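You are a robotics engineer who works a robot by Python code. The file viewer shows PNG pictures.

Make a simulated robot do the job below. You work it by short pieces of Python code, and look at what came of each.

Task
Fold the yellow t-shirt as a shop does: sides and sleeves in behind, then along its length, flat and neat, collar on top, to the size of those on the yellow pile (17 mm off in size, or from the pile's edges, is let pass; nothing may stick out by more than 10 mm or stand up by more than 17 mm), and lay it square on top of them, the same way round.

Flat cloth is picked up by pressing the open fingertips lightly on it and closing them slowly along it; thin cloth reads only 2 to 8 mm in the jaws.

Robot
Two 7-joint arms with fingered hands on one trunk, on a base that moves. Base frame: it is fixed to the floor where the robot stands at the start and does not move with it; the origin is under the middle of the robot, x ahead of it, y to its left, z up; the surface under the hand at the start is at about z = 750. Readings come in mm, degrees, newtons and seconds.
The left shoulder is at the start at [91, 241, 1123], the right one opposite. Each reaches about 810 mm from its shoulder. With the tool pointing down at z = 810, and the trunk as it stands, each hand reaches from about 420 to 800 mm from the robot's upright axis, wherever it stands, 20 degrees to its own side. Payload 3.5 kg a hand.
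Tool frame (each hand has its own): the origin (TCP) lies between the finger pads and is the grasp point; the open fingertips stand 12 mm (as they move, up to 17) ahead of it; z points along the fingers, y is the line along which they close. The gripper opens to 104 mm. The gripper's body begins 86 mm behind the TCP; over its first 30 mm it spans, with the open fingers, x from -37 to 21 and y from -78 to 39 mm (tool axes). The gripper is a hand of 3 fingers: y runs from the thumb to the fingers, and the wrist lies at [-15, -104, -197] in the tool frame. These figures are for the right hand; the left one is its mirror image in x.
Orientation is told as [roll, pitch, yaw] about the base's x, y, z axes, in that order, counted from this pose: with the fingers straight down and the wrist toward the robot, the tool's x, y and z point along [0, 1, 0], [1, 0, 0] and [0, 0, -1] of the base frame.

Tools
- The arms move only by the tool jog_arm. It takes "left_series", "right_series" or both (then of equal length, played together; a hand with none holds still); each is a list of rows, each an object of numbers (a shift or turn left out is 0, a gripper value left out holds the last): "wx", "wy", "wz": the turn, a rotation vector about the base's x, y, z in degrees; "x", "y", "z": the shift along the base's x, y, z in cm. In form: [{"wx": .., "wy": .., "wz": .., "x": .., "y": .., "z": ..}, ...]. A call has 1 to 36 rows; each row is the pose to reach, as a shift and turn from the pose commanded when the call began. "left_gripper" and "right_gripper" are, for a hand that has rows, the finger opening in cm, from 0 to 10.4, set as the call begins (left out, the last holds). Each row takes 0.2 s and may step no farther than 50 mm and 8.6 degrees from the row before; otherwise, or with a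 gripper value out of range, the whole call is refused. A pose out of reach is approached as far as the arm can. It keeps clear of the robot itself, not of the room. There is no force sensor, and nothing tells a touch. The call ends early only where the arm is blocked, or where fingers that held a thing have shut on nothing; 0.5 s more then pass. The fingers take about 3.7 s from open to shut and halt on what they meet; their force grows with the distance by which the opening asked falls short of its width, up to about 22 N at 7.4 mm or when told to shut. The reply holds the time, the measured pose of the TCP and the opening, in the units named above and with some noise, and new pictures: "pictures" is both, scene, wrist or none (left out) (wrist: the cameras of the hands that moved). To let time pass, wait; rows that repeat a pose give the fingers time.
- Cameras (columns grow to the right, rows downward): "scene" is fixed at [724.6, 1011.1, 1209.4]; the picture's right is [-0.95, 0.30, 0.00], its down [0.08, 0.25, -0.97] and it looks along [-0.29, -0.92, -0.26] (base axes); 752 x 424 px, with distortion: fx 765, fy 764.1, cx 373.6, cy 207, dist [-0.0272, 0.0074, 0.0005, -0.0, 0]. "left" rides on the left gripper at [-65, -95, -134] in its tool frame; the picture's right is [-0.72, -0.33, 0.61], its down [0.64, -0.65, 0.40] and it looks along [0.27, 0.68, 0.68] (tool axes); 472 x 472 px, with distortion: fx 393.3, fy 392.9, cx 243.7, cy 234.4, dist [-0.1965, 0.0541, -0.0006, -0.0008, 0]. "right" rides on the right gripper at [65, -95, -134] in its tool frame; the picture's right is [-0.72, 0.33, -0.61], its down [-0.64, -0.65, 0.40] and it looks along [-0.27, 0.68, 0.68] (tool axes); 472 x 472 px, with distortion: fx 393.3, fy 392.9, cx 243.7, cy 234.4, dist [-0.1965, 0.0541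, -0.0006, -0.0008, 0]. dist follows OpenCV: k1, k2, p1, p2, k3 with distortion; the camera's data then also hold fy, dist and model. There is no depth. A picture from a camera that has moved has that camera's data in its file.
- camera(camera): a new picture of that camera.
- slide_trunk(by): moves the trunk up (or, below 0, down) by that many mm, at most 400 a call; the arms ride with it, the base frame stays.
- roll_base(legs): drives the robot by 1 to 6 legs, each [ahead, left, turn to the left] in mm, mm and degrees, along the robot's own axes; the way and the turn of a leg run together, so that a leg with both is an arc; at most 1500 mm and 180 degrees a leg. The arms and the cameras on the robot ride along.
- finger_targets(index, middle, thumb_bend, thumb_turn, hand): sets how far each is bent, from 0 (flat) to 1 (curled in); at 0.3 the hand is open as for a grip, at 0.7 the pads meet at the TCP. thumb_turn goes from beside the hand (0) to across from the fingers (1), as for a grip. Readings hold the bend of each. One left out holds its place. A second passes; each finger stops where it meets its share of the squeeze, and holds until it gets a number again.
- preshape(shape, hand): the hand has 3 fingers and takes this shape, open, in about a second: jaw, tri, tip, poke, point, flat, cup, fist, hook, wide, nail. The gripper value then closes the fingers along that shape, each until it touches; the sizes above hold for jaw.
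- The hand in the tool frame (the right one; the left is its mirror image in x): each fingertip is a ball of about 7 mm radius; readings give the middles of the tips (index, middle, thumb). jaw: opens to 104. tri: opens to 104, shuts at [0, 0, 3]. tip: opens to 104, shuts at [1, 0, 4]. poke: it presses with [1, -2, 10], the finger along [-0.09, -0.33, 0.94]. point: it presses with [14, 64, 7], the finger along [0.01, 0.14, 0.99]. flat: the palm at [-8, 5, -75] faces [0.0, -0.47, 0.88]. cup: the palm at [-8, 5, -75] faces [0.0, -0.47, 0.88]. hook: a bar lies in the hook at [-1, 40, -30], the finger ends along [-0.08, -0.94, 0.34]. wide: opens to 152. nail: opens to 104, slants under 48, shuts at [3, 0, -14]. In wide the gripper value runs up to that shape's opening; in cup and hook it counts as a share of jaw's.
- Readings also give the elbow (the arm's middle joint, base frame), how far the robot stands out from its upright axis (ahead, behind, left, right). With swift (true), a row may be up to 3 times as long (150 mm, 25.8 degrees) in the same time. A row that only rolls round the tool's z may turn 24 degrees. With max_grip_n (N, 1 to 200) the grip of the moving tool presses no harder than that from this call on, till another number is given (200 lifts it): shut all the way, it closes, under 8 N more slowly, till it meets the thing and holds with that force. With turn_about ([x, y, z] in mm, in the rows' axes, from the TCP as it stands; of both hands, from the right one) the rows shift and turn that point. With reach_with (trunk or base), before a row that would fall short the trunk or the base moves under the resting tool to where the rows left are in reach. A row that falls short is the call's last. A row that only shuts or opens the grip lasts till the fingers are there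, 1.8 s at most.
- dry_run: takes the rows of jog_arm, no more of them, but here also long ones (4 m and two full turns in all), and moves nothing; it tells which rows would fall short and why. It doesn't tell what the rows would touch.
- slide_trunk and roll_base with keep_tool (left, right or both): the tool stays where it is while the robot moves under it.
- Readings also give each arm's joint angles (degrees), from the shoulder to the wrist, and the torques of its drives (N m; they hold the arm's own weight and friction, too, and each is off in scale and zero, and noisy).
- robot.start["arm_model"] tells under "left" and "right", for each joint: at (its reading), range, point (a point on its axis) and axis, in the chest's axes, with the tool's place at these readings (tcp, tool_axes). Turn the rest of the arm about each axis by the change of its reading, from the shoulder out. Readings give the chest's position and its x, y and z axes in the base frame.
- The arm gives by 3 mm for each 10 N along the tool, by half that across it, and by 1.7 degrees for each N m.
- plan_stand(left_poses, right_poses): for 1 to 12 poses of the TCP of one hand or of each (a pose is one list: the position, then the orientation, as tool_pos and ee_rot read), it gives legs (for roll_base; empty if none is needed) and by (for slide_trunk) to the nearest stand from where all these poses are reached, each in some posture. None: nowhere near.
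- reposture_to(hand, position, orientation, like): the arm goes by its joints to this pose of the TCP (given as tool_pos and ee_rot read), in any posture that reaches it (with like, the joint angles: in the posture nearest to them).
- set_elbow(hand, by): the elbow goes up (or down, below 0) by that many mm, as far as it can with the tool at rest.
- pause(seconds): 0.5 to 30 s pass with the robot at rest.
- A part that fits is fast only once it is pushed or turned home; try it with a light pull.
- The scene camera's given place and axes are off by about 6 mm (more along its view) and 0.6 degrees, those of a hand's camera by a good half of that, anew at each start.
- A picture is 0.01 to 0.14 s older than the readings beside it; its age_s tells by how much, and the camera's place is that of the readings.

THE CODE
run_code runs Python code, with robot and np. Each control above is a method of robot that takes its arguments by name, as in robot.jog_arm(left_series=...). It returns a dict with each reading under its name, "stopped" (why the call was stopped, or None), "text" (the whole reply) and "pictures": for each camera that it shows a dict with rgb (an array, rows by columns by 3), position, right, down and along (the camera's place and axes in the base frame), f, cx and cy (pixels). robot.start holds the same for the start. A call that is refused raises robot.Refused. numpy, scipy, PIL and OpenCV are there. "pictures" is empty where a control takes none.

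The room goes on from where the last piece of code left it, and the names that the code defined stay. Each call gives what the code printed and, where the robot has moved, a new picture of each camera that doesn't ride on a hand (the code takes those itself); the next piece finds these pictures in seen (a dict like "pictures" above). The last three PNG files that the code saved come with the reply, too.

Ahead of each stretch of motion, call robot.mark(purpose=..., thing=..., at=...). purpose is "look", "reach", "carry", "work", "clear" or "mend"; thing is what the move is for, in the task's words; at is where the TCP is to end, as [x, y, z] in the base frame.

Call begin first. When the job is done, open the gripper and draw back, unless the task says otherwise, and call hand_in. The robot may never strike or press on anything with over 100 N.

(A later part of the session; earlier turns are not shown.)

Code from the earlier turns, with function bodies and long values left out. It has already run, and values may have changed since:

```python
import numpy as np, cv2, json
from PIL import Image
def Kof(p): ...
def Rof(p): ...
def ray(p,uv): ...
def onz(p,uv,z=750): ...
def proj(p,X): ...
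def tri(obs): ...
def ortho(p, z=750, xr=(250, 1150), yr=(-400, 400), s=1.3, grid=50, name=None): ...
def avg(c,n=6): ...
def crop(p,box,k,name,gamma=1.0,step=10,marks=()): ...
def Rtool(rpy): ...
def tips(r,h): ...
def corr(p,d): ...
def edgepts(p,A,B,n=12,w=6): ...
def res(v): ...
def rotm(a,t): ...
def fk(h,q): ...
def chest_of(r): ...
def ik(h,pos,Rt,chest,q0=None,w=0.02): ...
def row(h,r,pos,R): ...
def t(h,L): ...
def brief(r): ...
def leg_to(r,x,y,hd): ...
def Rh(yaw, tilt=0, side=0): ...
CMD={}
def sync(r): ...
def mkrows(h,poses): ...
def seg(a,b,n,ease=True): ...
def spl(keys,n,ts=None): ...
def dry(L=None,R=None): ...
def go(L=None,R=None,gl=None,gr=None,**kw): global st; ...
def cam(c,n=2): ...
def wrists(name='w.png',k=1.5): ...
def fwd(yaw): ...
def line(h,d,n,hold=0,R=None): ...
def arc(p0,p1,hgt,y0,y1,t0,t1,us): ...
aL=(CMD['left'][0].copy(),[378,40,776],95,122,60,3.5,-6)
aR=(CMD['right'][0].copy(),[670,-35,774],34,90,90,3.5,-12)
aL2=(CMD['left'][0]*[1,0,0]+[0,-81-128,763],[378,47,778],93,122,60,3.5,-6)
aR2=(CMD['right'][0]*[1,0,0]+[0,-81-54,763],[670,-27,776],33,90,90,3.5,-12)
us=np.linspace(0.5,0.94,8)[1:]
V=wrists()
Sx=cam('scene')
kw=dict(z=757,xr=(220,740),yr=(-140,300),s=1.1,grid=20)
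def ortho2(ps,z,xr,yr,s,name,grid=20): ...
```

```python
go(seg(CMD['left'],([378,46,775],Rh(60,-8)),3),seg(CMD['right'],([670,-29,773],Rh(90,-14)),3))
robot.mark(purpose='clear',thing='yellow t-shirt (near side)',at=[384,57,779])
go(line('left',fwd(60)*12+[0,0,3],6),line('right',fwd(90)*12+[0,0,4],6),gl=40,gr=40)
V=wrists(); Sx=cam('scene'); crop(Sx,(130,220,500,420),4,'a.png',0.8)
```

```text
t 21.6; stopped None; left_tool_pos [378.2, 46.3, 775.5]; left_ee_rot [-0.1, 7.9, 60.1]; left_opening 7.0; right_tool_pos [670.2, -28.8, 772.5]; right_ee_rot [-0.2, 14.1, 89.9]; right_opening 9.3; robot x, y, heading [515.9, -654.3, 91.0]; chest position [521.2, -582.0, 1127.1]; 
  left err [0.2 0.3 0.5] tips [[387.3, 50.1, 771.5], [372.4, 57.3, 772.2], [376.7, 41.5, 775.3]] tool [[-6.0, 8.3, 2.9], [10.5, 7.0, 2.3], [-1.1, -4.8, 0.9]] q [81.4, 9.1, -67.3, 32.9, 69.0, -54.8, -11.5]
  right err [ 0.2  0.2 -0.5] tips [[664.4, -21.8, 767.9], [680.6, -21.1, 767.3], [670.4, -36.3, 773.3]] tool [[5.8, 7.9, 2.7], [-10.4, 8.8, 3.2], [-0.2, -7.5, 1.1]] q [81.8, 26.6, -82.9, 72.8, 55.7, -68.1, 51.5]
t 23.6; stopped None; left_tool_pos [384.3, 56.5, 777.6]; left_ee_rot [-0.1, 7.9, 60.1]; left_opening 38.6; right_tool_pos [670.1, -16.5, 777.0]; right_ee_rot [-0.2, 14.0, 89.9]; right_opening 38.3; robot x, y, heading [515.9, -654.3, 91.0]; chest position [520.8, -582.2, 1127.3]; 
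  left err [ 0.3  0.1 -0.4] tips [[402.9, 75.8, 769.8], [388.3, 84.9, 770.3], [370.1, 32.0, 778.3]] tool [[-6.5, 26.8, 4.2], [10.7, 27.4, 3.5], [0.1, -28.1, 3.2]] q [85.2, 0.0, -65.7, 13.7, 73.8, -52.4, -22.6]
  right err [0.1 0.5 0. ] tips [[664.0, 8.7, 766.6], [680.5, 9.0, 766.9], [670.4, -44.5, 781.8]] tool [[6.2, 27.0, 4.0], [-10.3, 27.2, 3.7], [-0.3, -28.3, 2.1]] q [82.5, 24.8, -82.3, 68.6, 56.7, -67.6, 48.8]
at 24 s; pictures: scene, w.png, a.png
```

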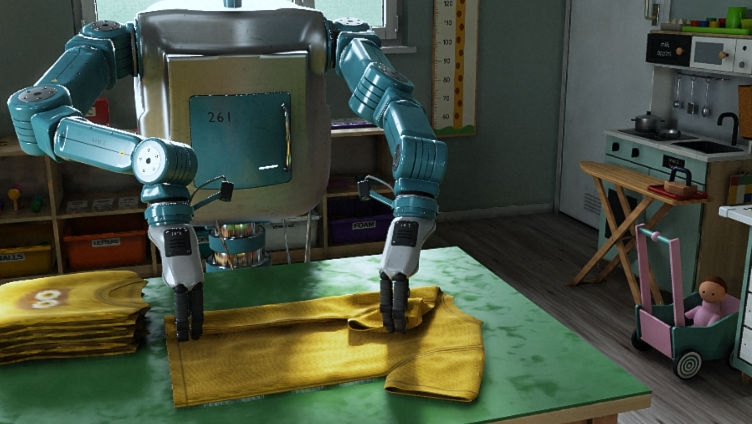

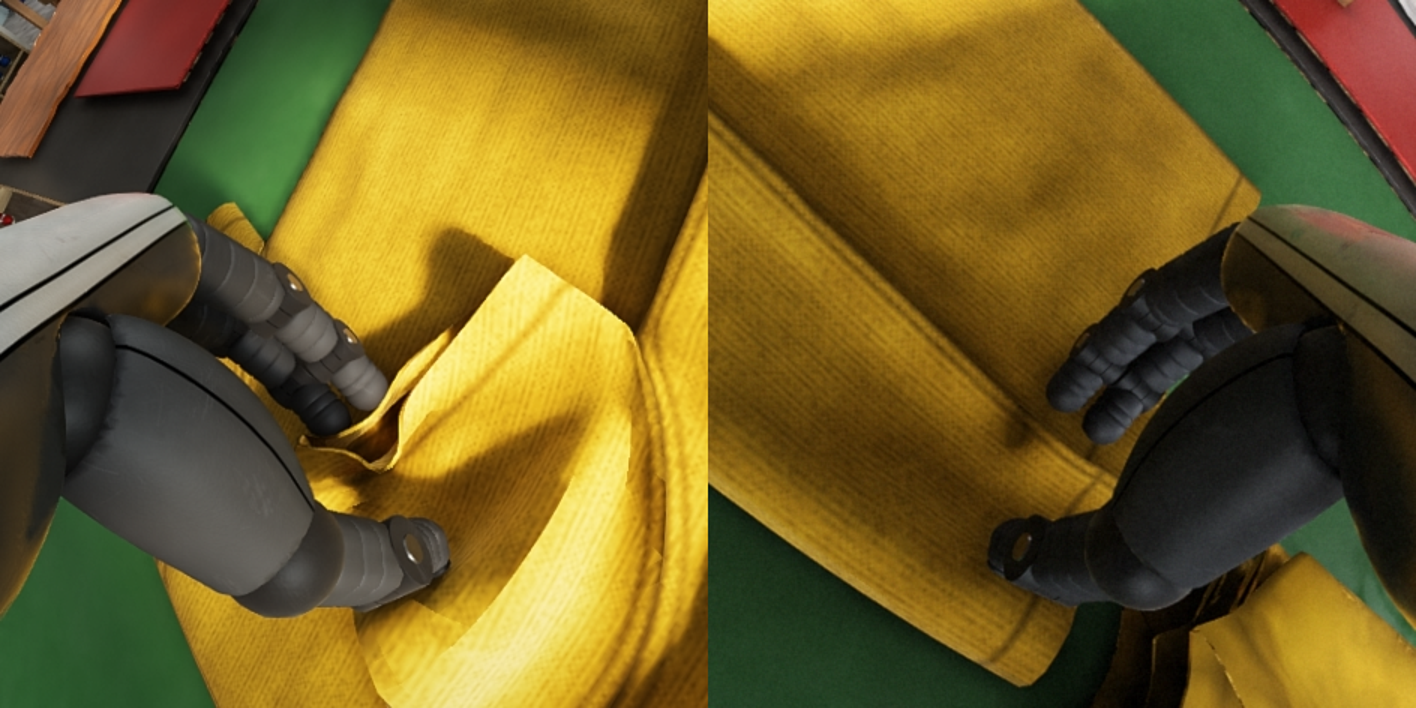

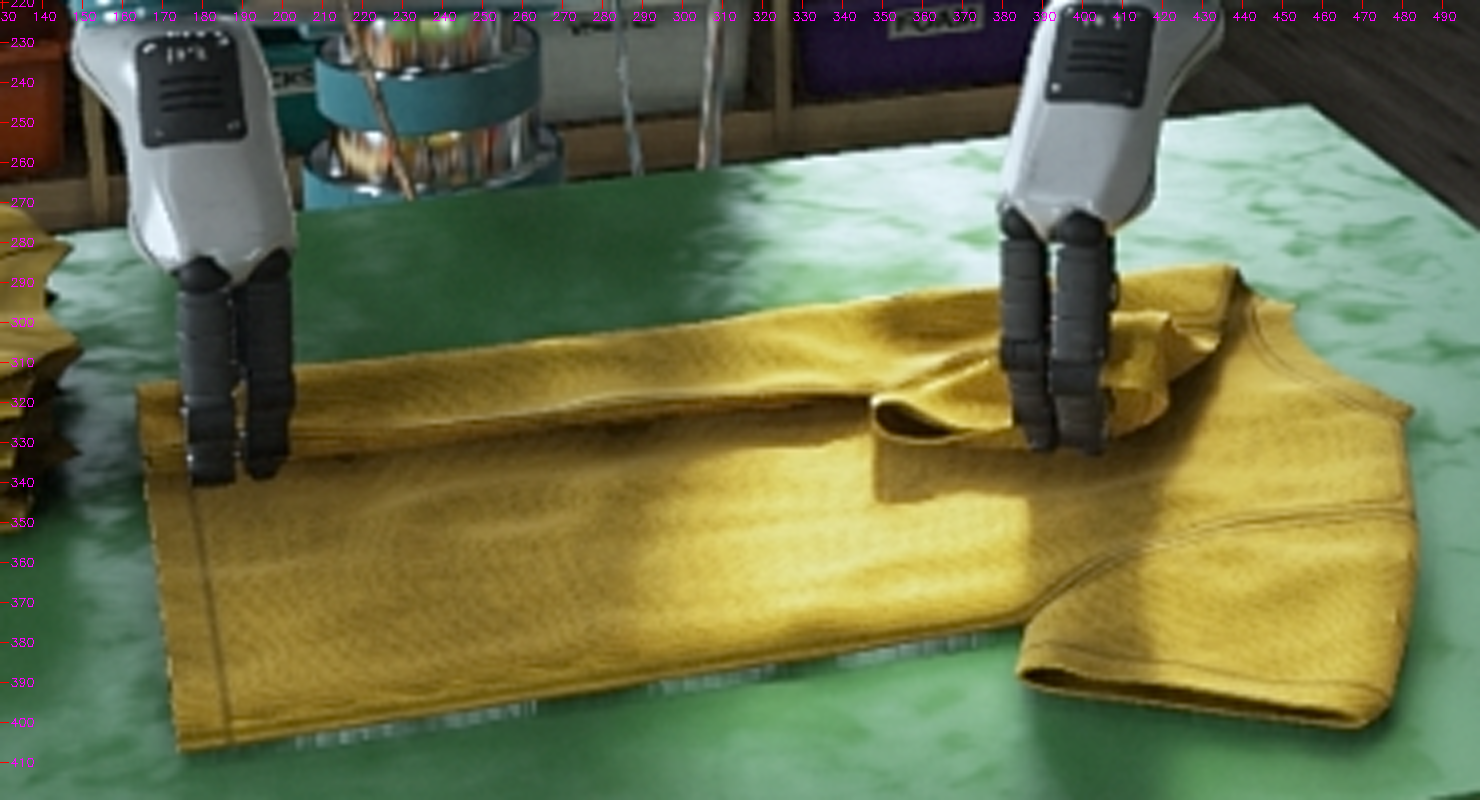

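```python
robot.mark(purpose='clear',thing='yellow t-shirt (near side)',at=[400,100,825])
L=spl([CMD['left'],([397,86,783],Rh(60,4)),([402,102,797],Rh(59,11)),([400,100,825],Rh(58,11))],7,[0,3,5,7])
R=spl([CMD['right'],([670,-8,790],Rh(90,-9)),([670,-4,825],Rh(90,-2))],7,[0,3,7])
o=dry(L,R)
if 'every row' in o['text']:
    go(L,R)
    V=wrists(); Sx=cam('scene'); crop(Sx,(130,220,500,420),4,'a.png',0.8)
```

```text
every row is in reach
left fingertips at the last pose, as now bent (base frame): [[420.0, 120.0, 826.0], [405.0, 129.0, 826.0], [386.0, 77.0, 817.0]]
right fingertips at the last pose, as now bent (base frame): [[664.0, 23.0, 820.0], [681.0, 23.0, 820.0], [670.0, -32.0, 823.0]]
t 25.4; stopped None; left_tool_pos [400.3, 99.9, 825.0]; left_ee_rot [-0.1, -11.0, 58.2]; left_opening 38.6; right_tool_pos [670.8, -3.6, 825.3]; right_ee_rot [-0.1, 2.0, 90.0]; right_opening 38.3; robot x, y, heading [515.9, -654.3, 91.0]; chest position [520.9, -582.3, 1127.6]; 
  left err [ 0.3 -0.1  0. ] tips [[420.1, 119.5, 826.0], [405.7, 129.0, 826.8], [386.0, 77.0, 816.5]] tool [[-6.5, 26.8, 4.2], [10.7, 27.4, 3.5], [0.1, -28.1, 3.2]] q [80.7, 11.0, -61.5, 35.7, 72.9, -40.2, -19.0]
  right err [0.8 0.4 0.3] tips [[664.6, 23.2, 820.3], [681.1, 23.5, 820.7], [671.1, -32.0, 824.2]] tool [[6.2, 27.0, 4.0], [-10.3, 27.2, 3.7], [-0.3, -28.3, 2.1]] q [85.1, 30.8, -83.1, 82.4, 46.7, -66.4, 59.2]
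at 25 s; pictures: scene, w.png, a.png
```

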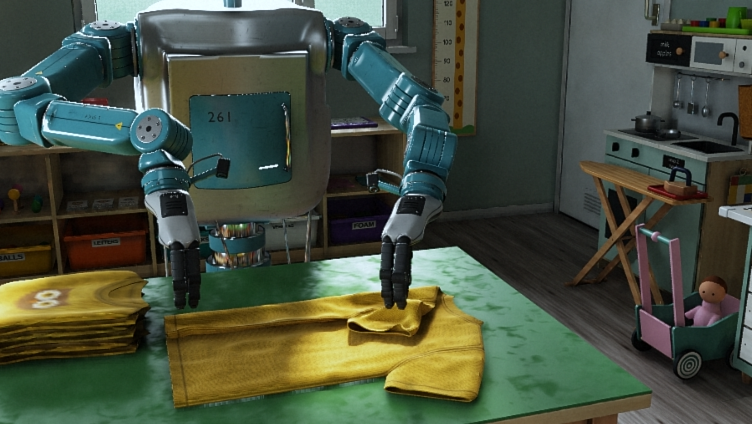

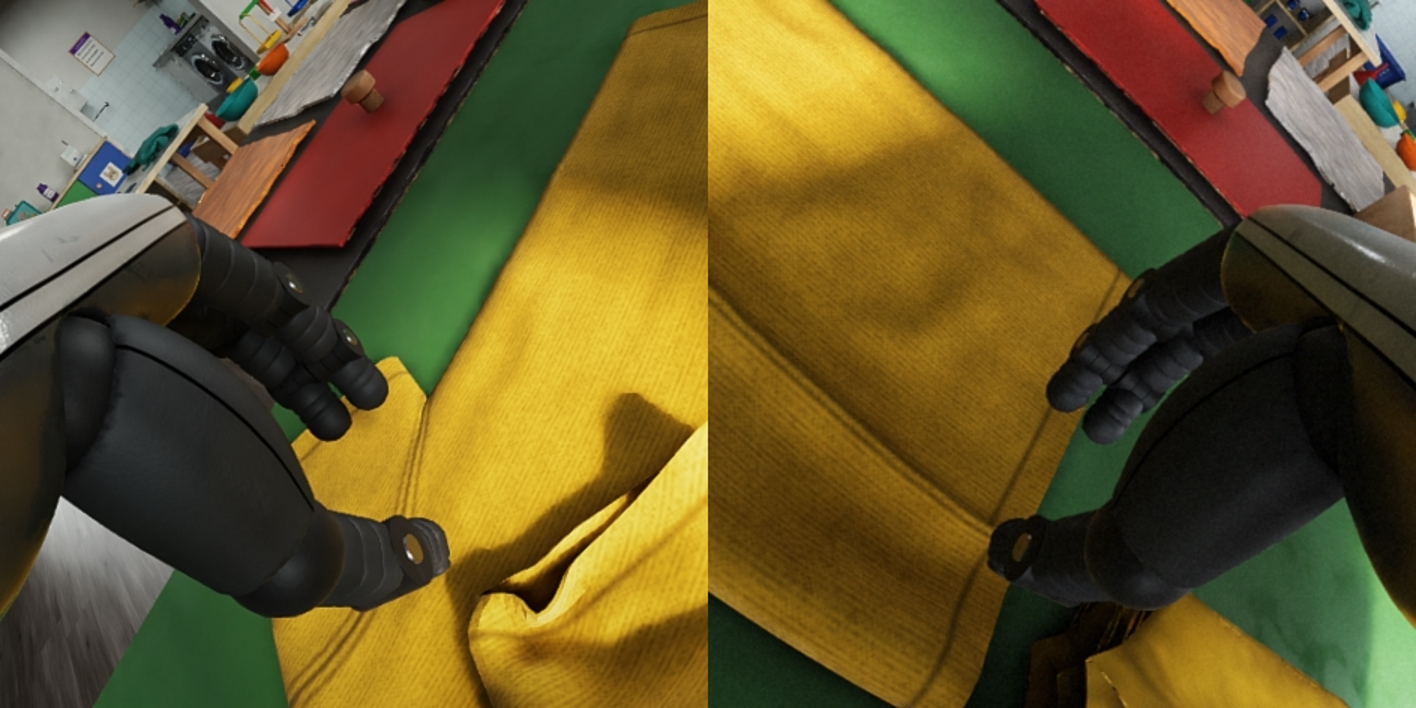

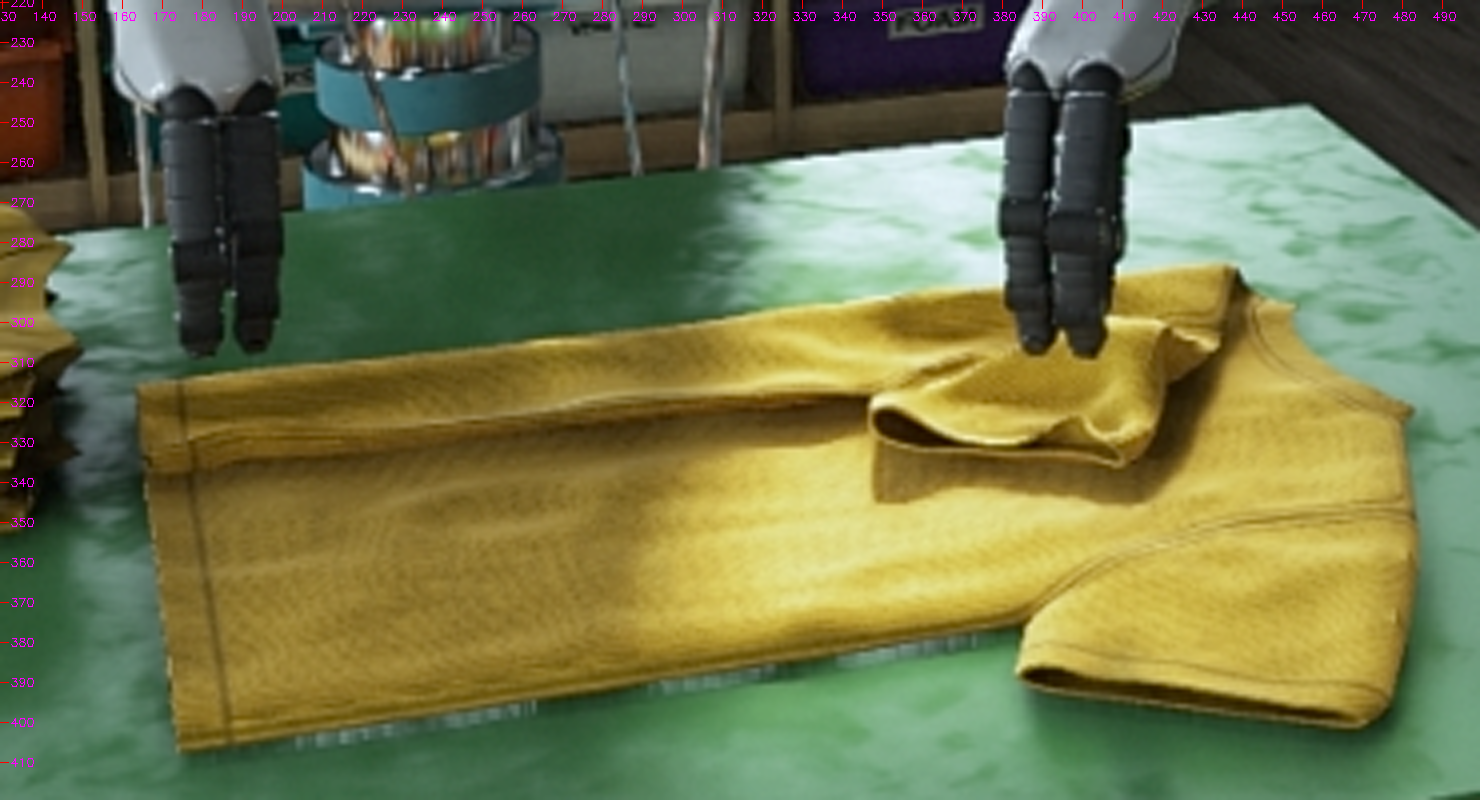

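```python
Sx=cam('scene',6); crop(Sx,(320,275,460,355),9,'a.png',0.8)
crop(V['left'],(290,240,472,472),4,'b.png',1.0,step=20)
print(tri([(Sx,(409.5,335)),(V['left'],(487/1.5,597/1.5))]))
print(tri([(Sx,(399,324)),(V['left'],(537/1.5,613/1.5))]))
```

```text
(array([380.34599766,  91.30132747, 762.58480561]), [0.1, 0.1])
(array([386.02136   ,  67.00337513, 769.90395126]), [1.4, 1.4])
at 25 s; pictures: a.png, b.png
```

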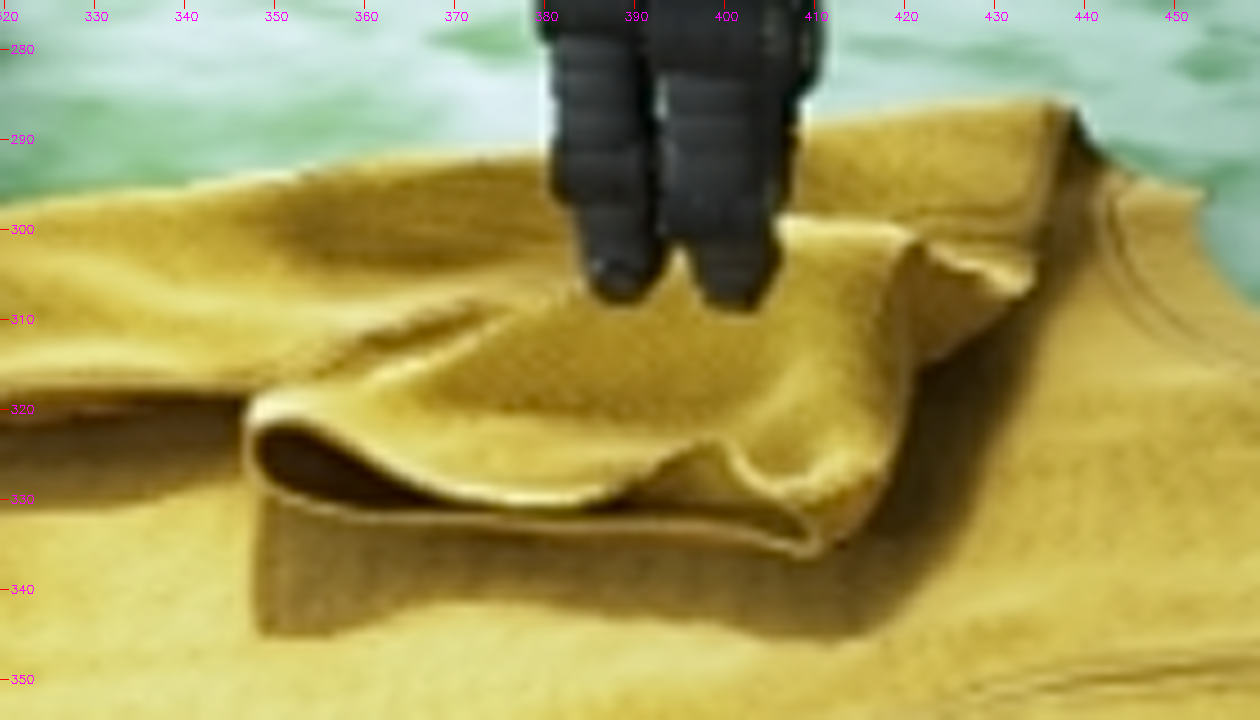

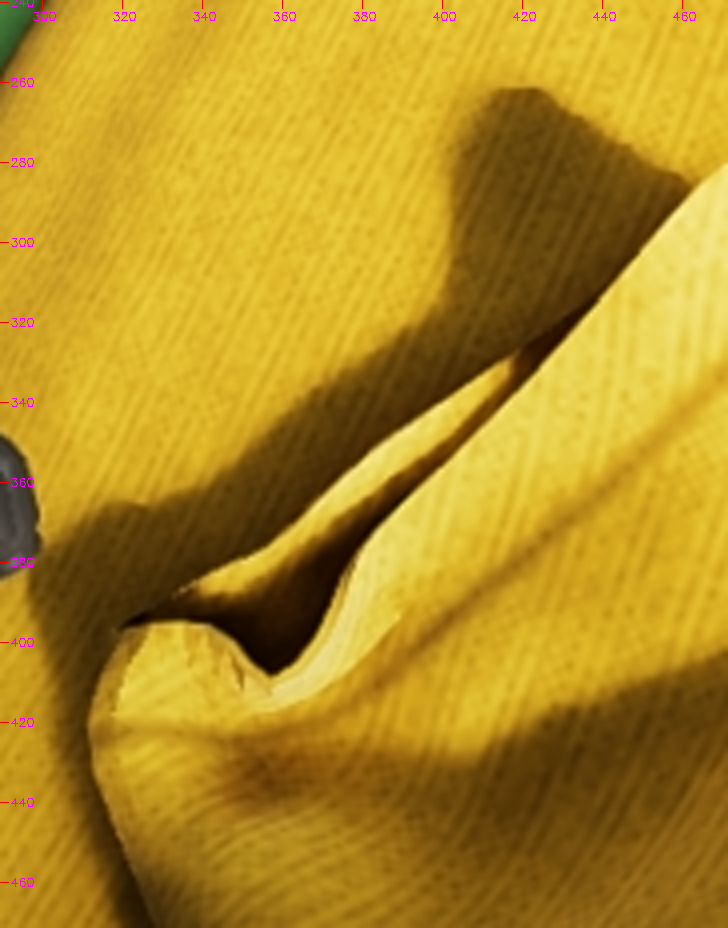

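```python
robot.mark(purpose='work',thing='yellow t-shirt (smooth the folded sleeve)',at=[368,45,769])
go(seg(CMD['left'],([364,38,802],Rh(60,1.5)),4))
V['left']=cam('left'); Sx=cam('scene',4)
crop(V['left'],(130,170,472,472),3,'b.png',1.0,step=20); crop(Sx,(320,275,460,355),8,'a.png',0.8)
```

```text
t 26.6; stopped None; left_tool_pos [364.6, 38.0, 802.2]; left_ee_rot [0.2, -1.6, 60.1]; left_opening 38.6; right_tool_pos [670.7, -3.8, 825.2]; right_ee_rot [-0.1, 2.1, 90.0]; right_opening 38.3; robot x, y, heading [515.9, -654.3, 91.0]; chest position [521.0, -582.0, 1126.7]; 
  left err [0.6 0.  0.2] tips [[383.6, 58.1, 798.7], [369.0, 67.2, 799.5], [350.5, 13.8, 798.2]] tool [[-6.5, 26.8, 4.2], [10.7, 27.4, 3.5], [0.1, -28.1, 3.2]] q [77.9, 24.4, -69.0, 59.9, 65.0, -49.5, 1.6]
at 27 s; pictures: scene, b.png, a.png
```

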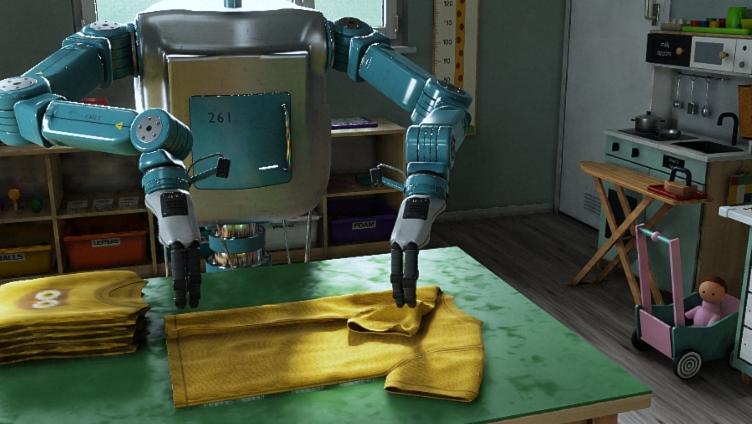

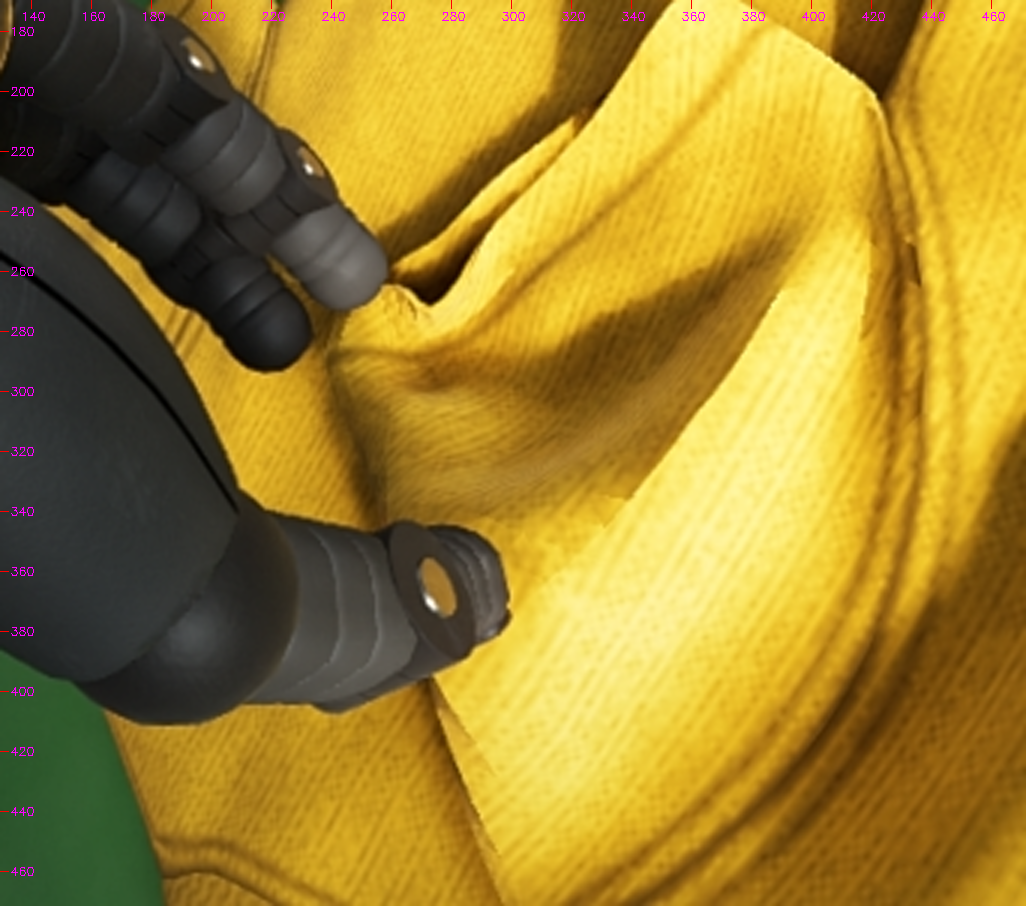

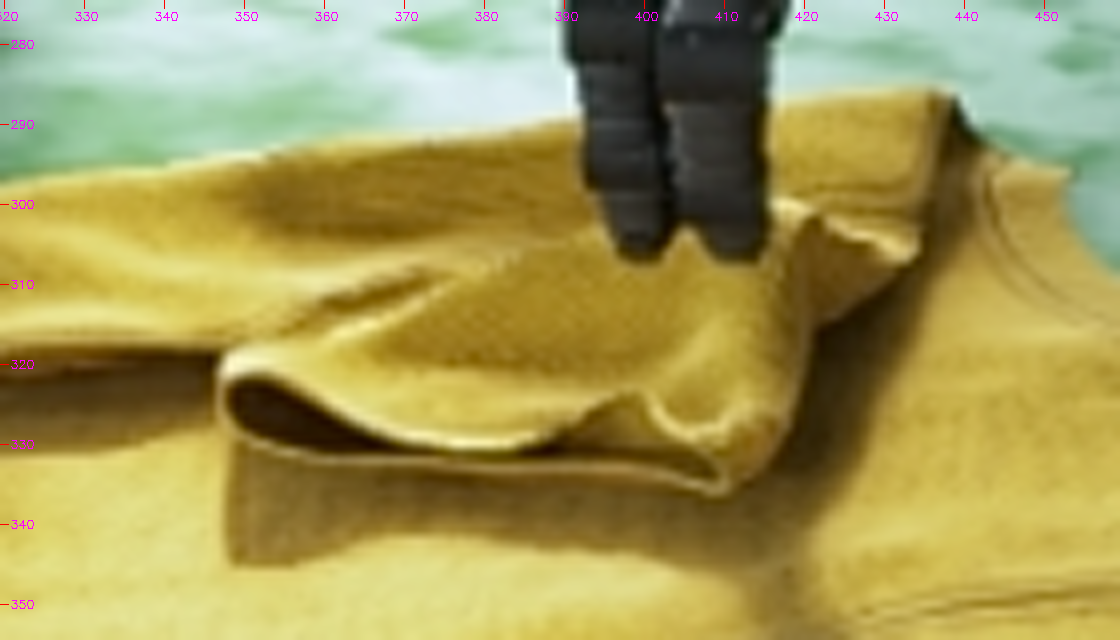

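```python
print(tri([(Sx,(392,302)),(V['left'],(340,336))]))
a=CMD['left']; Rr=Rh(60,1.5)
L=seg(a,([370,42,770],Rr),5)+seg(([370,42,770],Rr),([372,50,769.5],Rr),3,False)
go(L)
V['left']=cam('left'); crop(V['left'],(130,130,472,472),3,'b.png',1.0,step=20)
go(seg(CMD['left'],([380,62,810],Rh(59,4)),4))
V['left']=cam('left'); Sx=cam('scene',4)
crop(V['left'],(130,170,472,472),3,'c.png',1.0,step=20); crop(Sx,(320,275,460,355),8,'a.png',0.8)
```

```text
(array([374.3318257 ,   7.93110973, 779.04503445]), [3.5, 3.5])
t 28.5; stopped None; left_tool_pos [372.5, 50.1, 769.3]; left_ee_rot [0.1, -1.5, 60.1]; left_opening 38.9; right_tool_pos [670.6, -3.8, 825.1]; right_ee_rot [-0.1, 2.1, 90.0]; right_opening 38.3; robot x, y, heading [515.9, -654.3, 91.0]; chest position [521.0, -582.0, 1126.7]; 
  left err [ 0.5  0.1 -0.2] tips [[391.5, 70.2, 765.8], [376.9, 79.3, 766.5], [358.4, 25.9, 765.4]] tool [[-6.5, 26.8, 4.2], [10.7, 27.4, 3.5], [0.1, -28.1, 3.2]] q [76.3, 18.4, -68.3, 48.6, 66.7, -45.3, -5.2]
t 29.7; stopped None; left_tool_pos [380.7, 61.8, 810.2]; left_ee_rot [-0.1, -3.9, 58.8]; left_opening 38.9; right_tool_pos [670.7, -3.8, 825.1]; right_ee_rot [-0.1, 2.1, 90.0]; right_opening 38.3; robot x, y, heading [515.9, -654.3, 91.0]; chest position [521.0, -582.1, 1126.7]; 
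  left err [ 0.7 -0.2  0.2] tips [[400.3, 81.5, 807.8], [385.8, 90.9, 808.6], [366.2, 38.1, 805.1]] tool [[-6.5, 26.8, 4.2], [10.7, 27.4, 3.5], [0.1, -28.1, 3.2]] q [79.2, 18.6, -66.4, 50.2, 67.8, -47.5, -6.1]
at 30 s; pictures: scene, b.png, c.png, a.png
```

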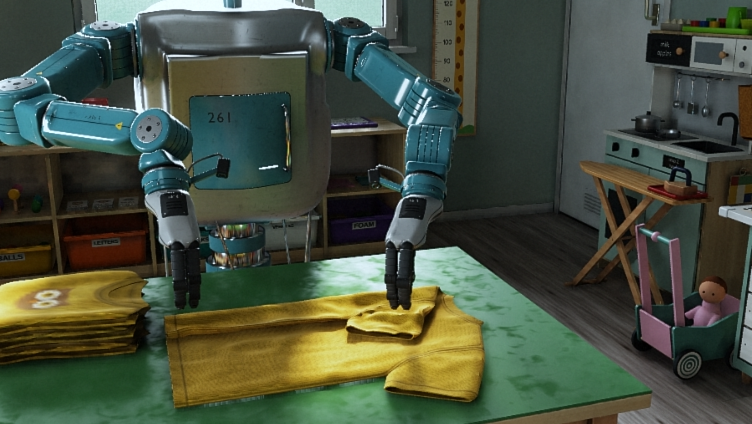

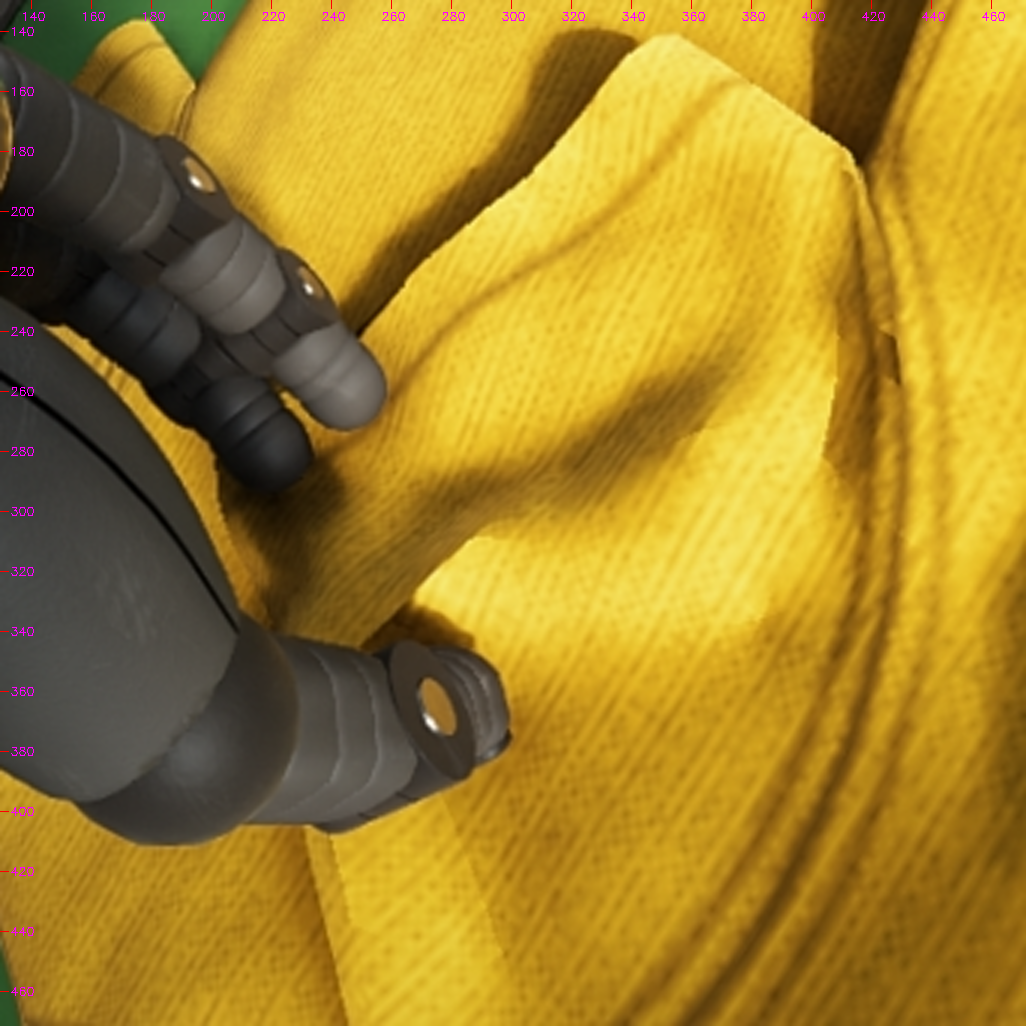

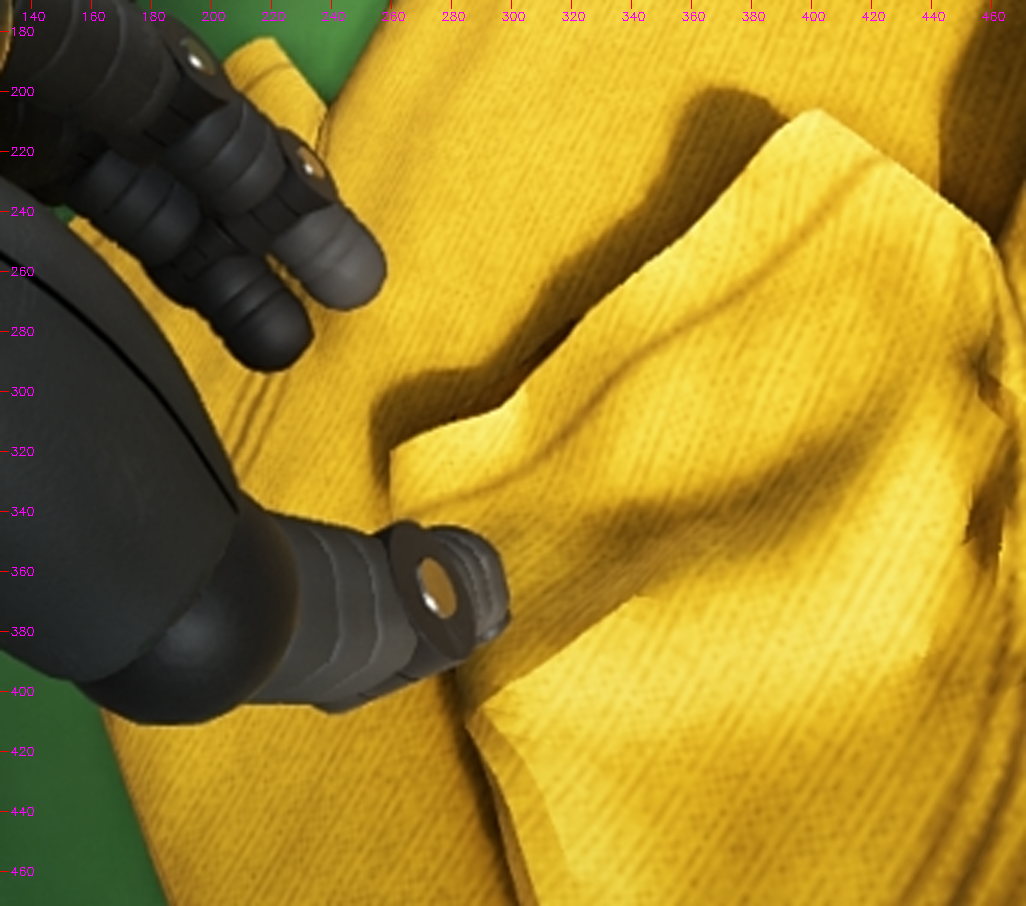

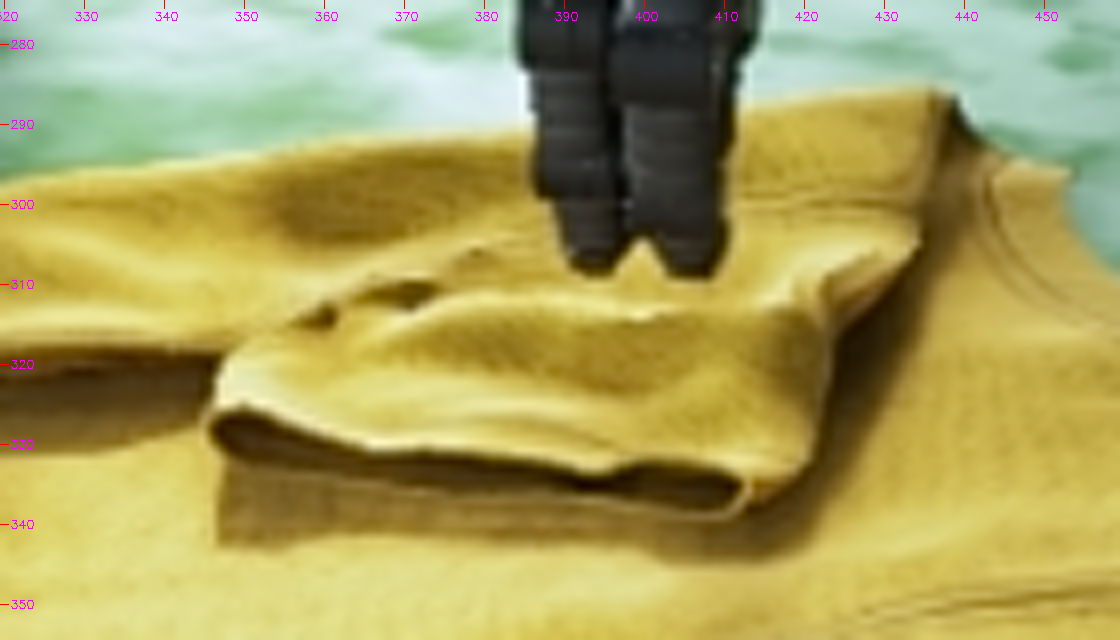

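```python
print('sleeve tip',tri([(Sx,(412,335)),(V['left'],(260,319))]))
robot.mark(purpose='reach',thing='yellow t-shirt (far sleeve and hem corner)',at=[388,240,780])
st=robot.roll_base(legs=[[172,0,0]]); brief(st); sync(st)
L=seg(CMD['left'],([388,240,779],Rh(58,-1)),4); R=seg(CMD['right'],([670,160,779],Rh(90,-1)),4)
o=dry(L,R)
if 'every row' in o['text']:
    go(L,R)
    V=wrists()
    Image.fromarray(np.hstack([ortho(V['left'],z=756,xr=(300,520),yr=(130,310),s=3,grid=20),ortho(V['right'],z=755,xr=(540,760),yr=(50,230),s=3,grid=20)])).save('b.png')
```

```text
sleeve tip (array([377.65429375,  97.05528379, 765.03783369]), [1.2, 1.2])
t 31.4; stopped None; left_tool_pos [379.2, 233.2, 809.6]; left_ee_rot [-0.1, -3.8, 58.7]; left_opening 38.9; right_tool_pos [669.0, 167.0, 824.6]; right_ee_rot [-0.1, 2.1, 89.9]; right_opening 38.3; robot x, y, heading [521.0, -482.6, 90.6]; chest position [518.7, -410.9, 1126.7]; 
every row is in reach
left fingertips at the last pose, as now bent (base frame): [[407.0, 259.0, 775.0], [393.0, 268.0, 775.0], [373.0, 216.0, 777.0]]
right fingertips at the last pose, as now bent (base frame): [[664.0, 187.0, 775.0], [681.0, 187.0, 775.0], [670.0, 132.0, 777.0]]
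t 32.7; stopped None; left_tool_pos [388.2, 240.8, 779.9]; left_ee_rot [-0.2, 0.8, 58.2]; left_opening 38.9; right_tool_pos [670.3, 160.3, 779.6]; right_ee_rot [0.1, 1.0, 89.9]; right_opening 38.3; robot x, y, heading [518.8, -483.1, 90.9]; chest position [518.7, -410.6, 1126.7]; 
  left err [0.2 0.8 0.9] tips [[407.8, 260.1, 775.3], [393.5, 269.7, 776.0], [373.3, 216.9, 777.1]] tool [[-6.5, 26.8, 4.2], [10.7, 27.4, 3.5], [0.1, -28.1, 3.2]] q [81.3, 7.0, -64.6, 27.7, 72.6, -47.6, -19.4]
  right err [0.3 0.3 0.6] tips [[664.1, 187.2, 775.1], [680.6, 187.4, 775.4], [670.5, 132.0, 778.0]] tool [[6.2, 27.0, 4.0], [-10.3, 27.2, 3.7], [-0.3, -28.3, 2.1]] q [79.9, 30.8, -84.1, 82.0, 40.7, -62.2, 62.4]
at 33 s; pictures: scene, w.png, b.png
```

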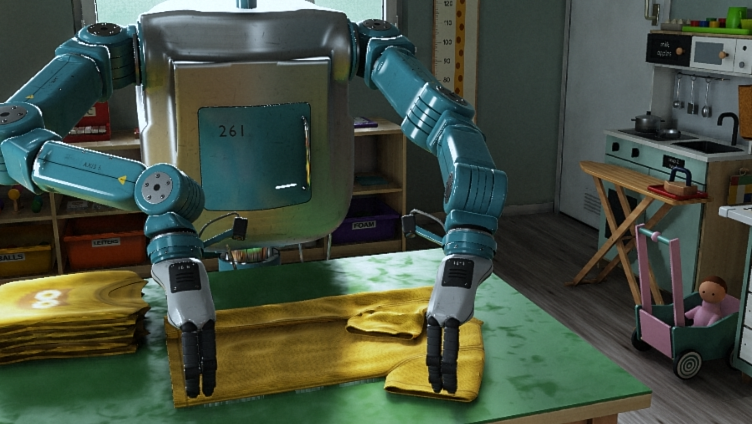

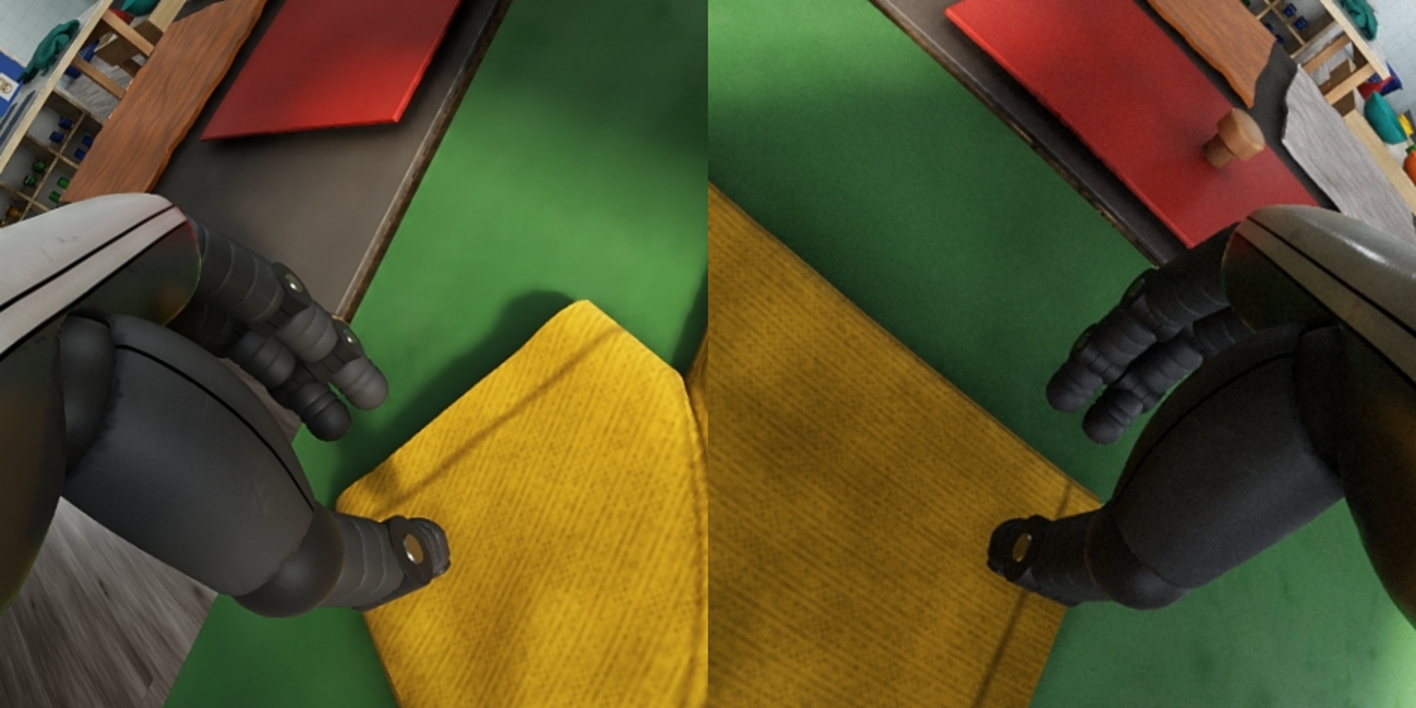

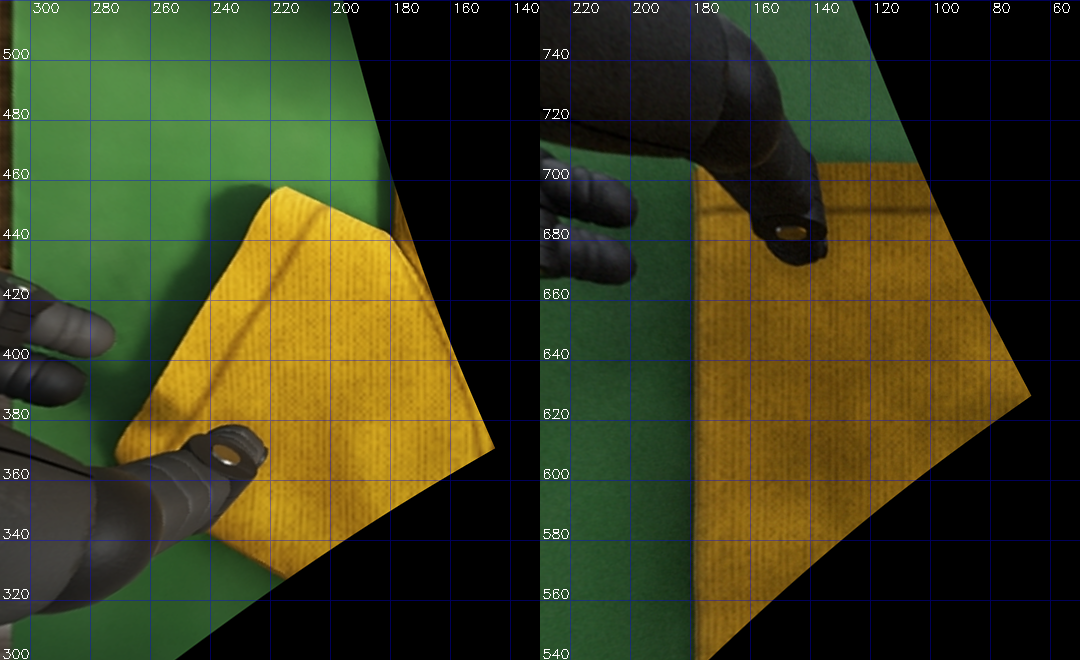

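```python
robot.mark(purpose='reach',thing='yellow t-shirt (pinch far sleeve and hem corner)',at=[379,225,763])
go(seg(CMD['left'],([388,239.5,762.5],Rh(58,-1.5)),3),seg(CMD['right'],([670,160.5,762.5],Rh(90,-1)),3))
go(line('left',-fwd(58)*17+[0,0,-0.5],4),line('right',-fwd(90)*17+[0,0,-0.5],4),gl=18,gr=18)
go(line('left',-fwd(58)*1,2),line('right',-fwd(90)*1,2),gl=0,gr=0)
V=wrists(); Sx=cam('scene'); crop(Sx,(130,220,500,420),4,'a.png',0.8)
```

```text
t 34.5; stopped None; left_tool_pos [388.5, 239.4, 762.9]; left_ee_rot [0.2, 1.4, 58.2]; left_opening 39.1; right_tool_pos [669.9, 160.5, 763.1]; right_ee_rot [0.1, 1.0, 89.9]; right_opening 39.4; robot x, y, heading [518.9, -483.1, 90.9]; chest position [518.9, -410.9, 1126.8]; 
  left err [ 0.5 -0.1  0.4] tips [[408.1, 258.7, 758.0], [393.8, 268.3, 758.8], [373.6, 215.5, 760.4]] tool [[-6.5, 26.8, 4.2], [10.7, 27.4, 3.5], [0.1, -28.1, 3.2]] q [81.1, 3.4, -63.3, 20.1, 73.8, -45.7, -24.7]
  right err [-0.1  0.   0.6] tips [[663.7, 187.4, 758.6], [680.2, 187.6, 758.9], [670.1, 132.2, 761.5]] tool [[6.2, 27.0, 4.0], [-10.3, 27.2, 3.7], [-0.3, -28.3, 2.1]] q [78.3, 29.9, -84.4, 80.0, 39.4, -60.4, 62.5]
t 36.0; stopped None; left_tool_pos [379.2, 224.6, 761.4]; left_ee_rot [0.2, 1.5, 58.2]; left_opening 17.7; right_tool_pos [670.0, 143.9, 762.2]; right_ee_rot [0.1, 1.0, 89.9]; right_opening 15.1; robot x, y, heading [518.8, -483.1, 90.9]; chest position [518.7, -410.7, 1126.8]; 
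  left err [ 0.2 -0.5 -0.6] tips [[390.2, 229.4, 759.0], [376.9, 241.5, 759.4], [375.9, 217.6, 761.3]] tool [[-6.8, 9.9, 2.1], [10.9, 13.2, 1.7], [-0.9, -7.7, 0.3]] q [77.6, 12.5, -66.1, 38.3, 69.0, -47.6, -13.2]
  right err [0.  0.4 0.2] tips [[663.6, 154.0, 760.5], [680.4, 156.1, 760.3], [669.0, 136.9, 762.0]] tool [[6.4, 10.1, 1.5], [-10.4, 12.3, 1.7], [1.0, -7.0, 0.3]] q [77.3, 32.1, -84.3, 85.2, 37.4, -62.3, 65.2]
t 37.0; stopped None; left_tool_pos [379.3, 224.6, 762.1]; left_ee_rot [0.2, 1.5, 58.2]; left_opening 10.4; right_tool_pos [669.5, 143.0, 762.9]; right_ee_rot [0.1, 1.0, 89.9]; right_opening 8.7; robot x, y, heading [518.8, -483.1, 90.9]; chest position [518.8, -410.8, 1126.8]; 
  left err [0.8 0.4 0.1] tips [[388.6, 229.1, 759.0], [375.2, 239.9, 758.6], [376.6, 219.5, 761.5]] tool [[-5.6, 8.8, 2.9], [11.5, 10.9, 3.3], [-0.4, -5.7, 0.7]] q [77.6, 12.5, -66.1, 38.4, 69.0, -47.6, -13.1]
  right err [-0.5  0.5  0.9] tips [[663.3, 151.3, 760.5], [680.3, 150.6, 759.8], [668.5, 136.0, 762.7]] tool [[6.2, 8.3, 2.3], [-10.8, 7.7, 2.9], [1.0, -7.0, 0.3]] q [77.3, 32.2, -84.3, 85.5, 37.4, -62.5, 65.3]
at 37 s; pictures: scene, w.png, a.png
```

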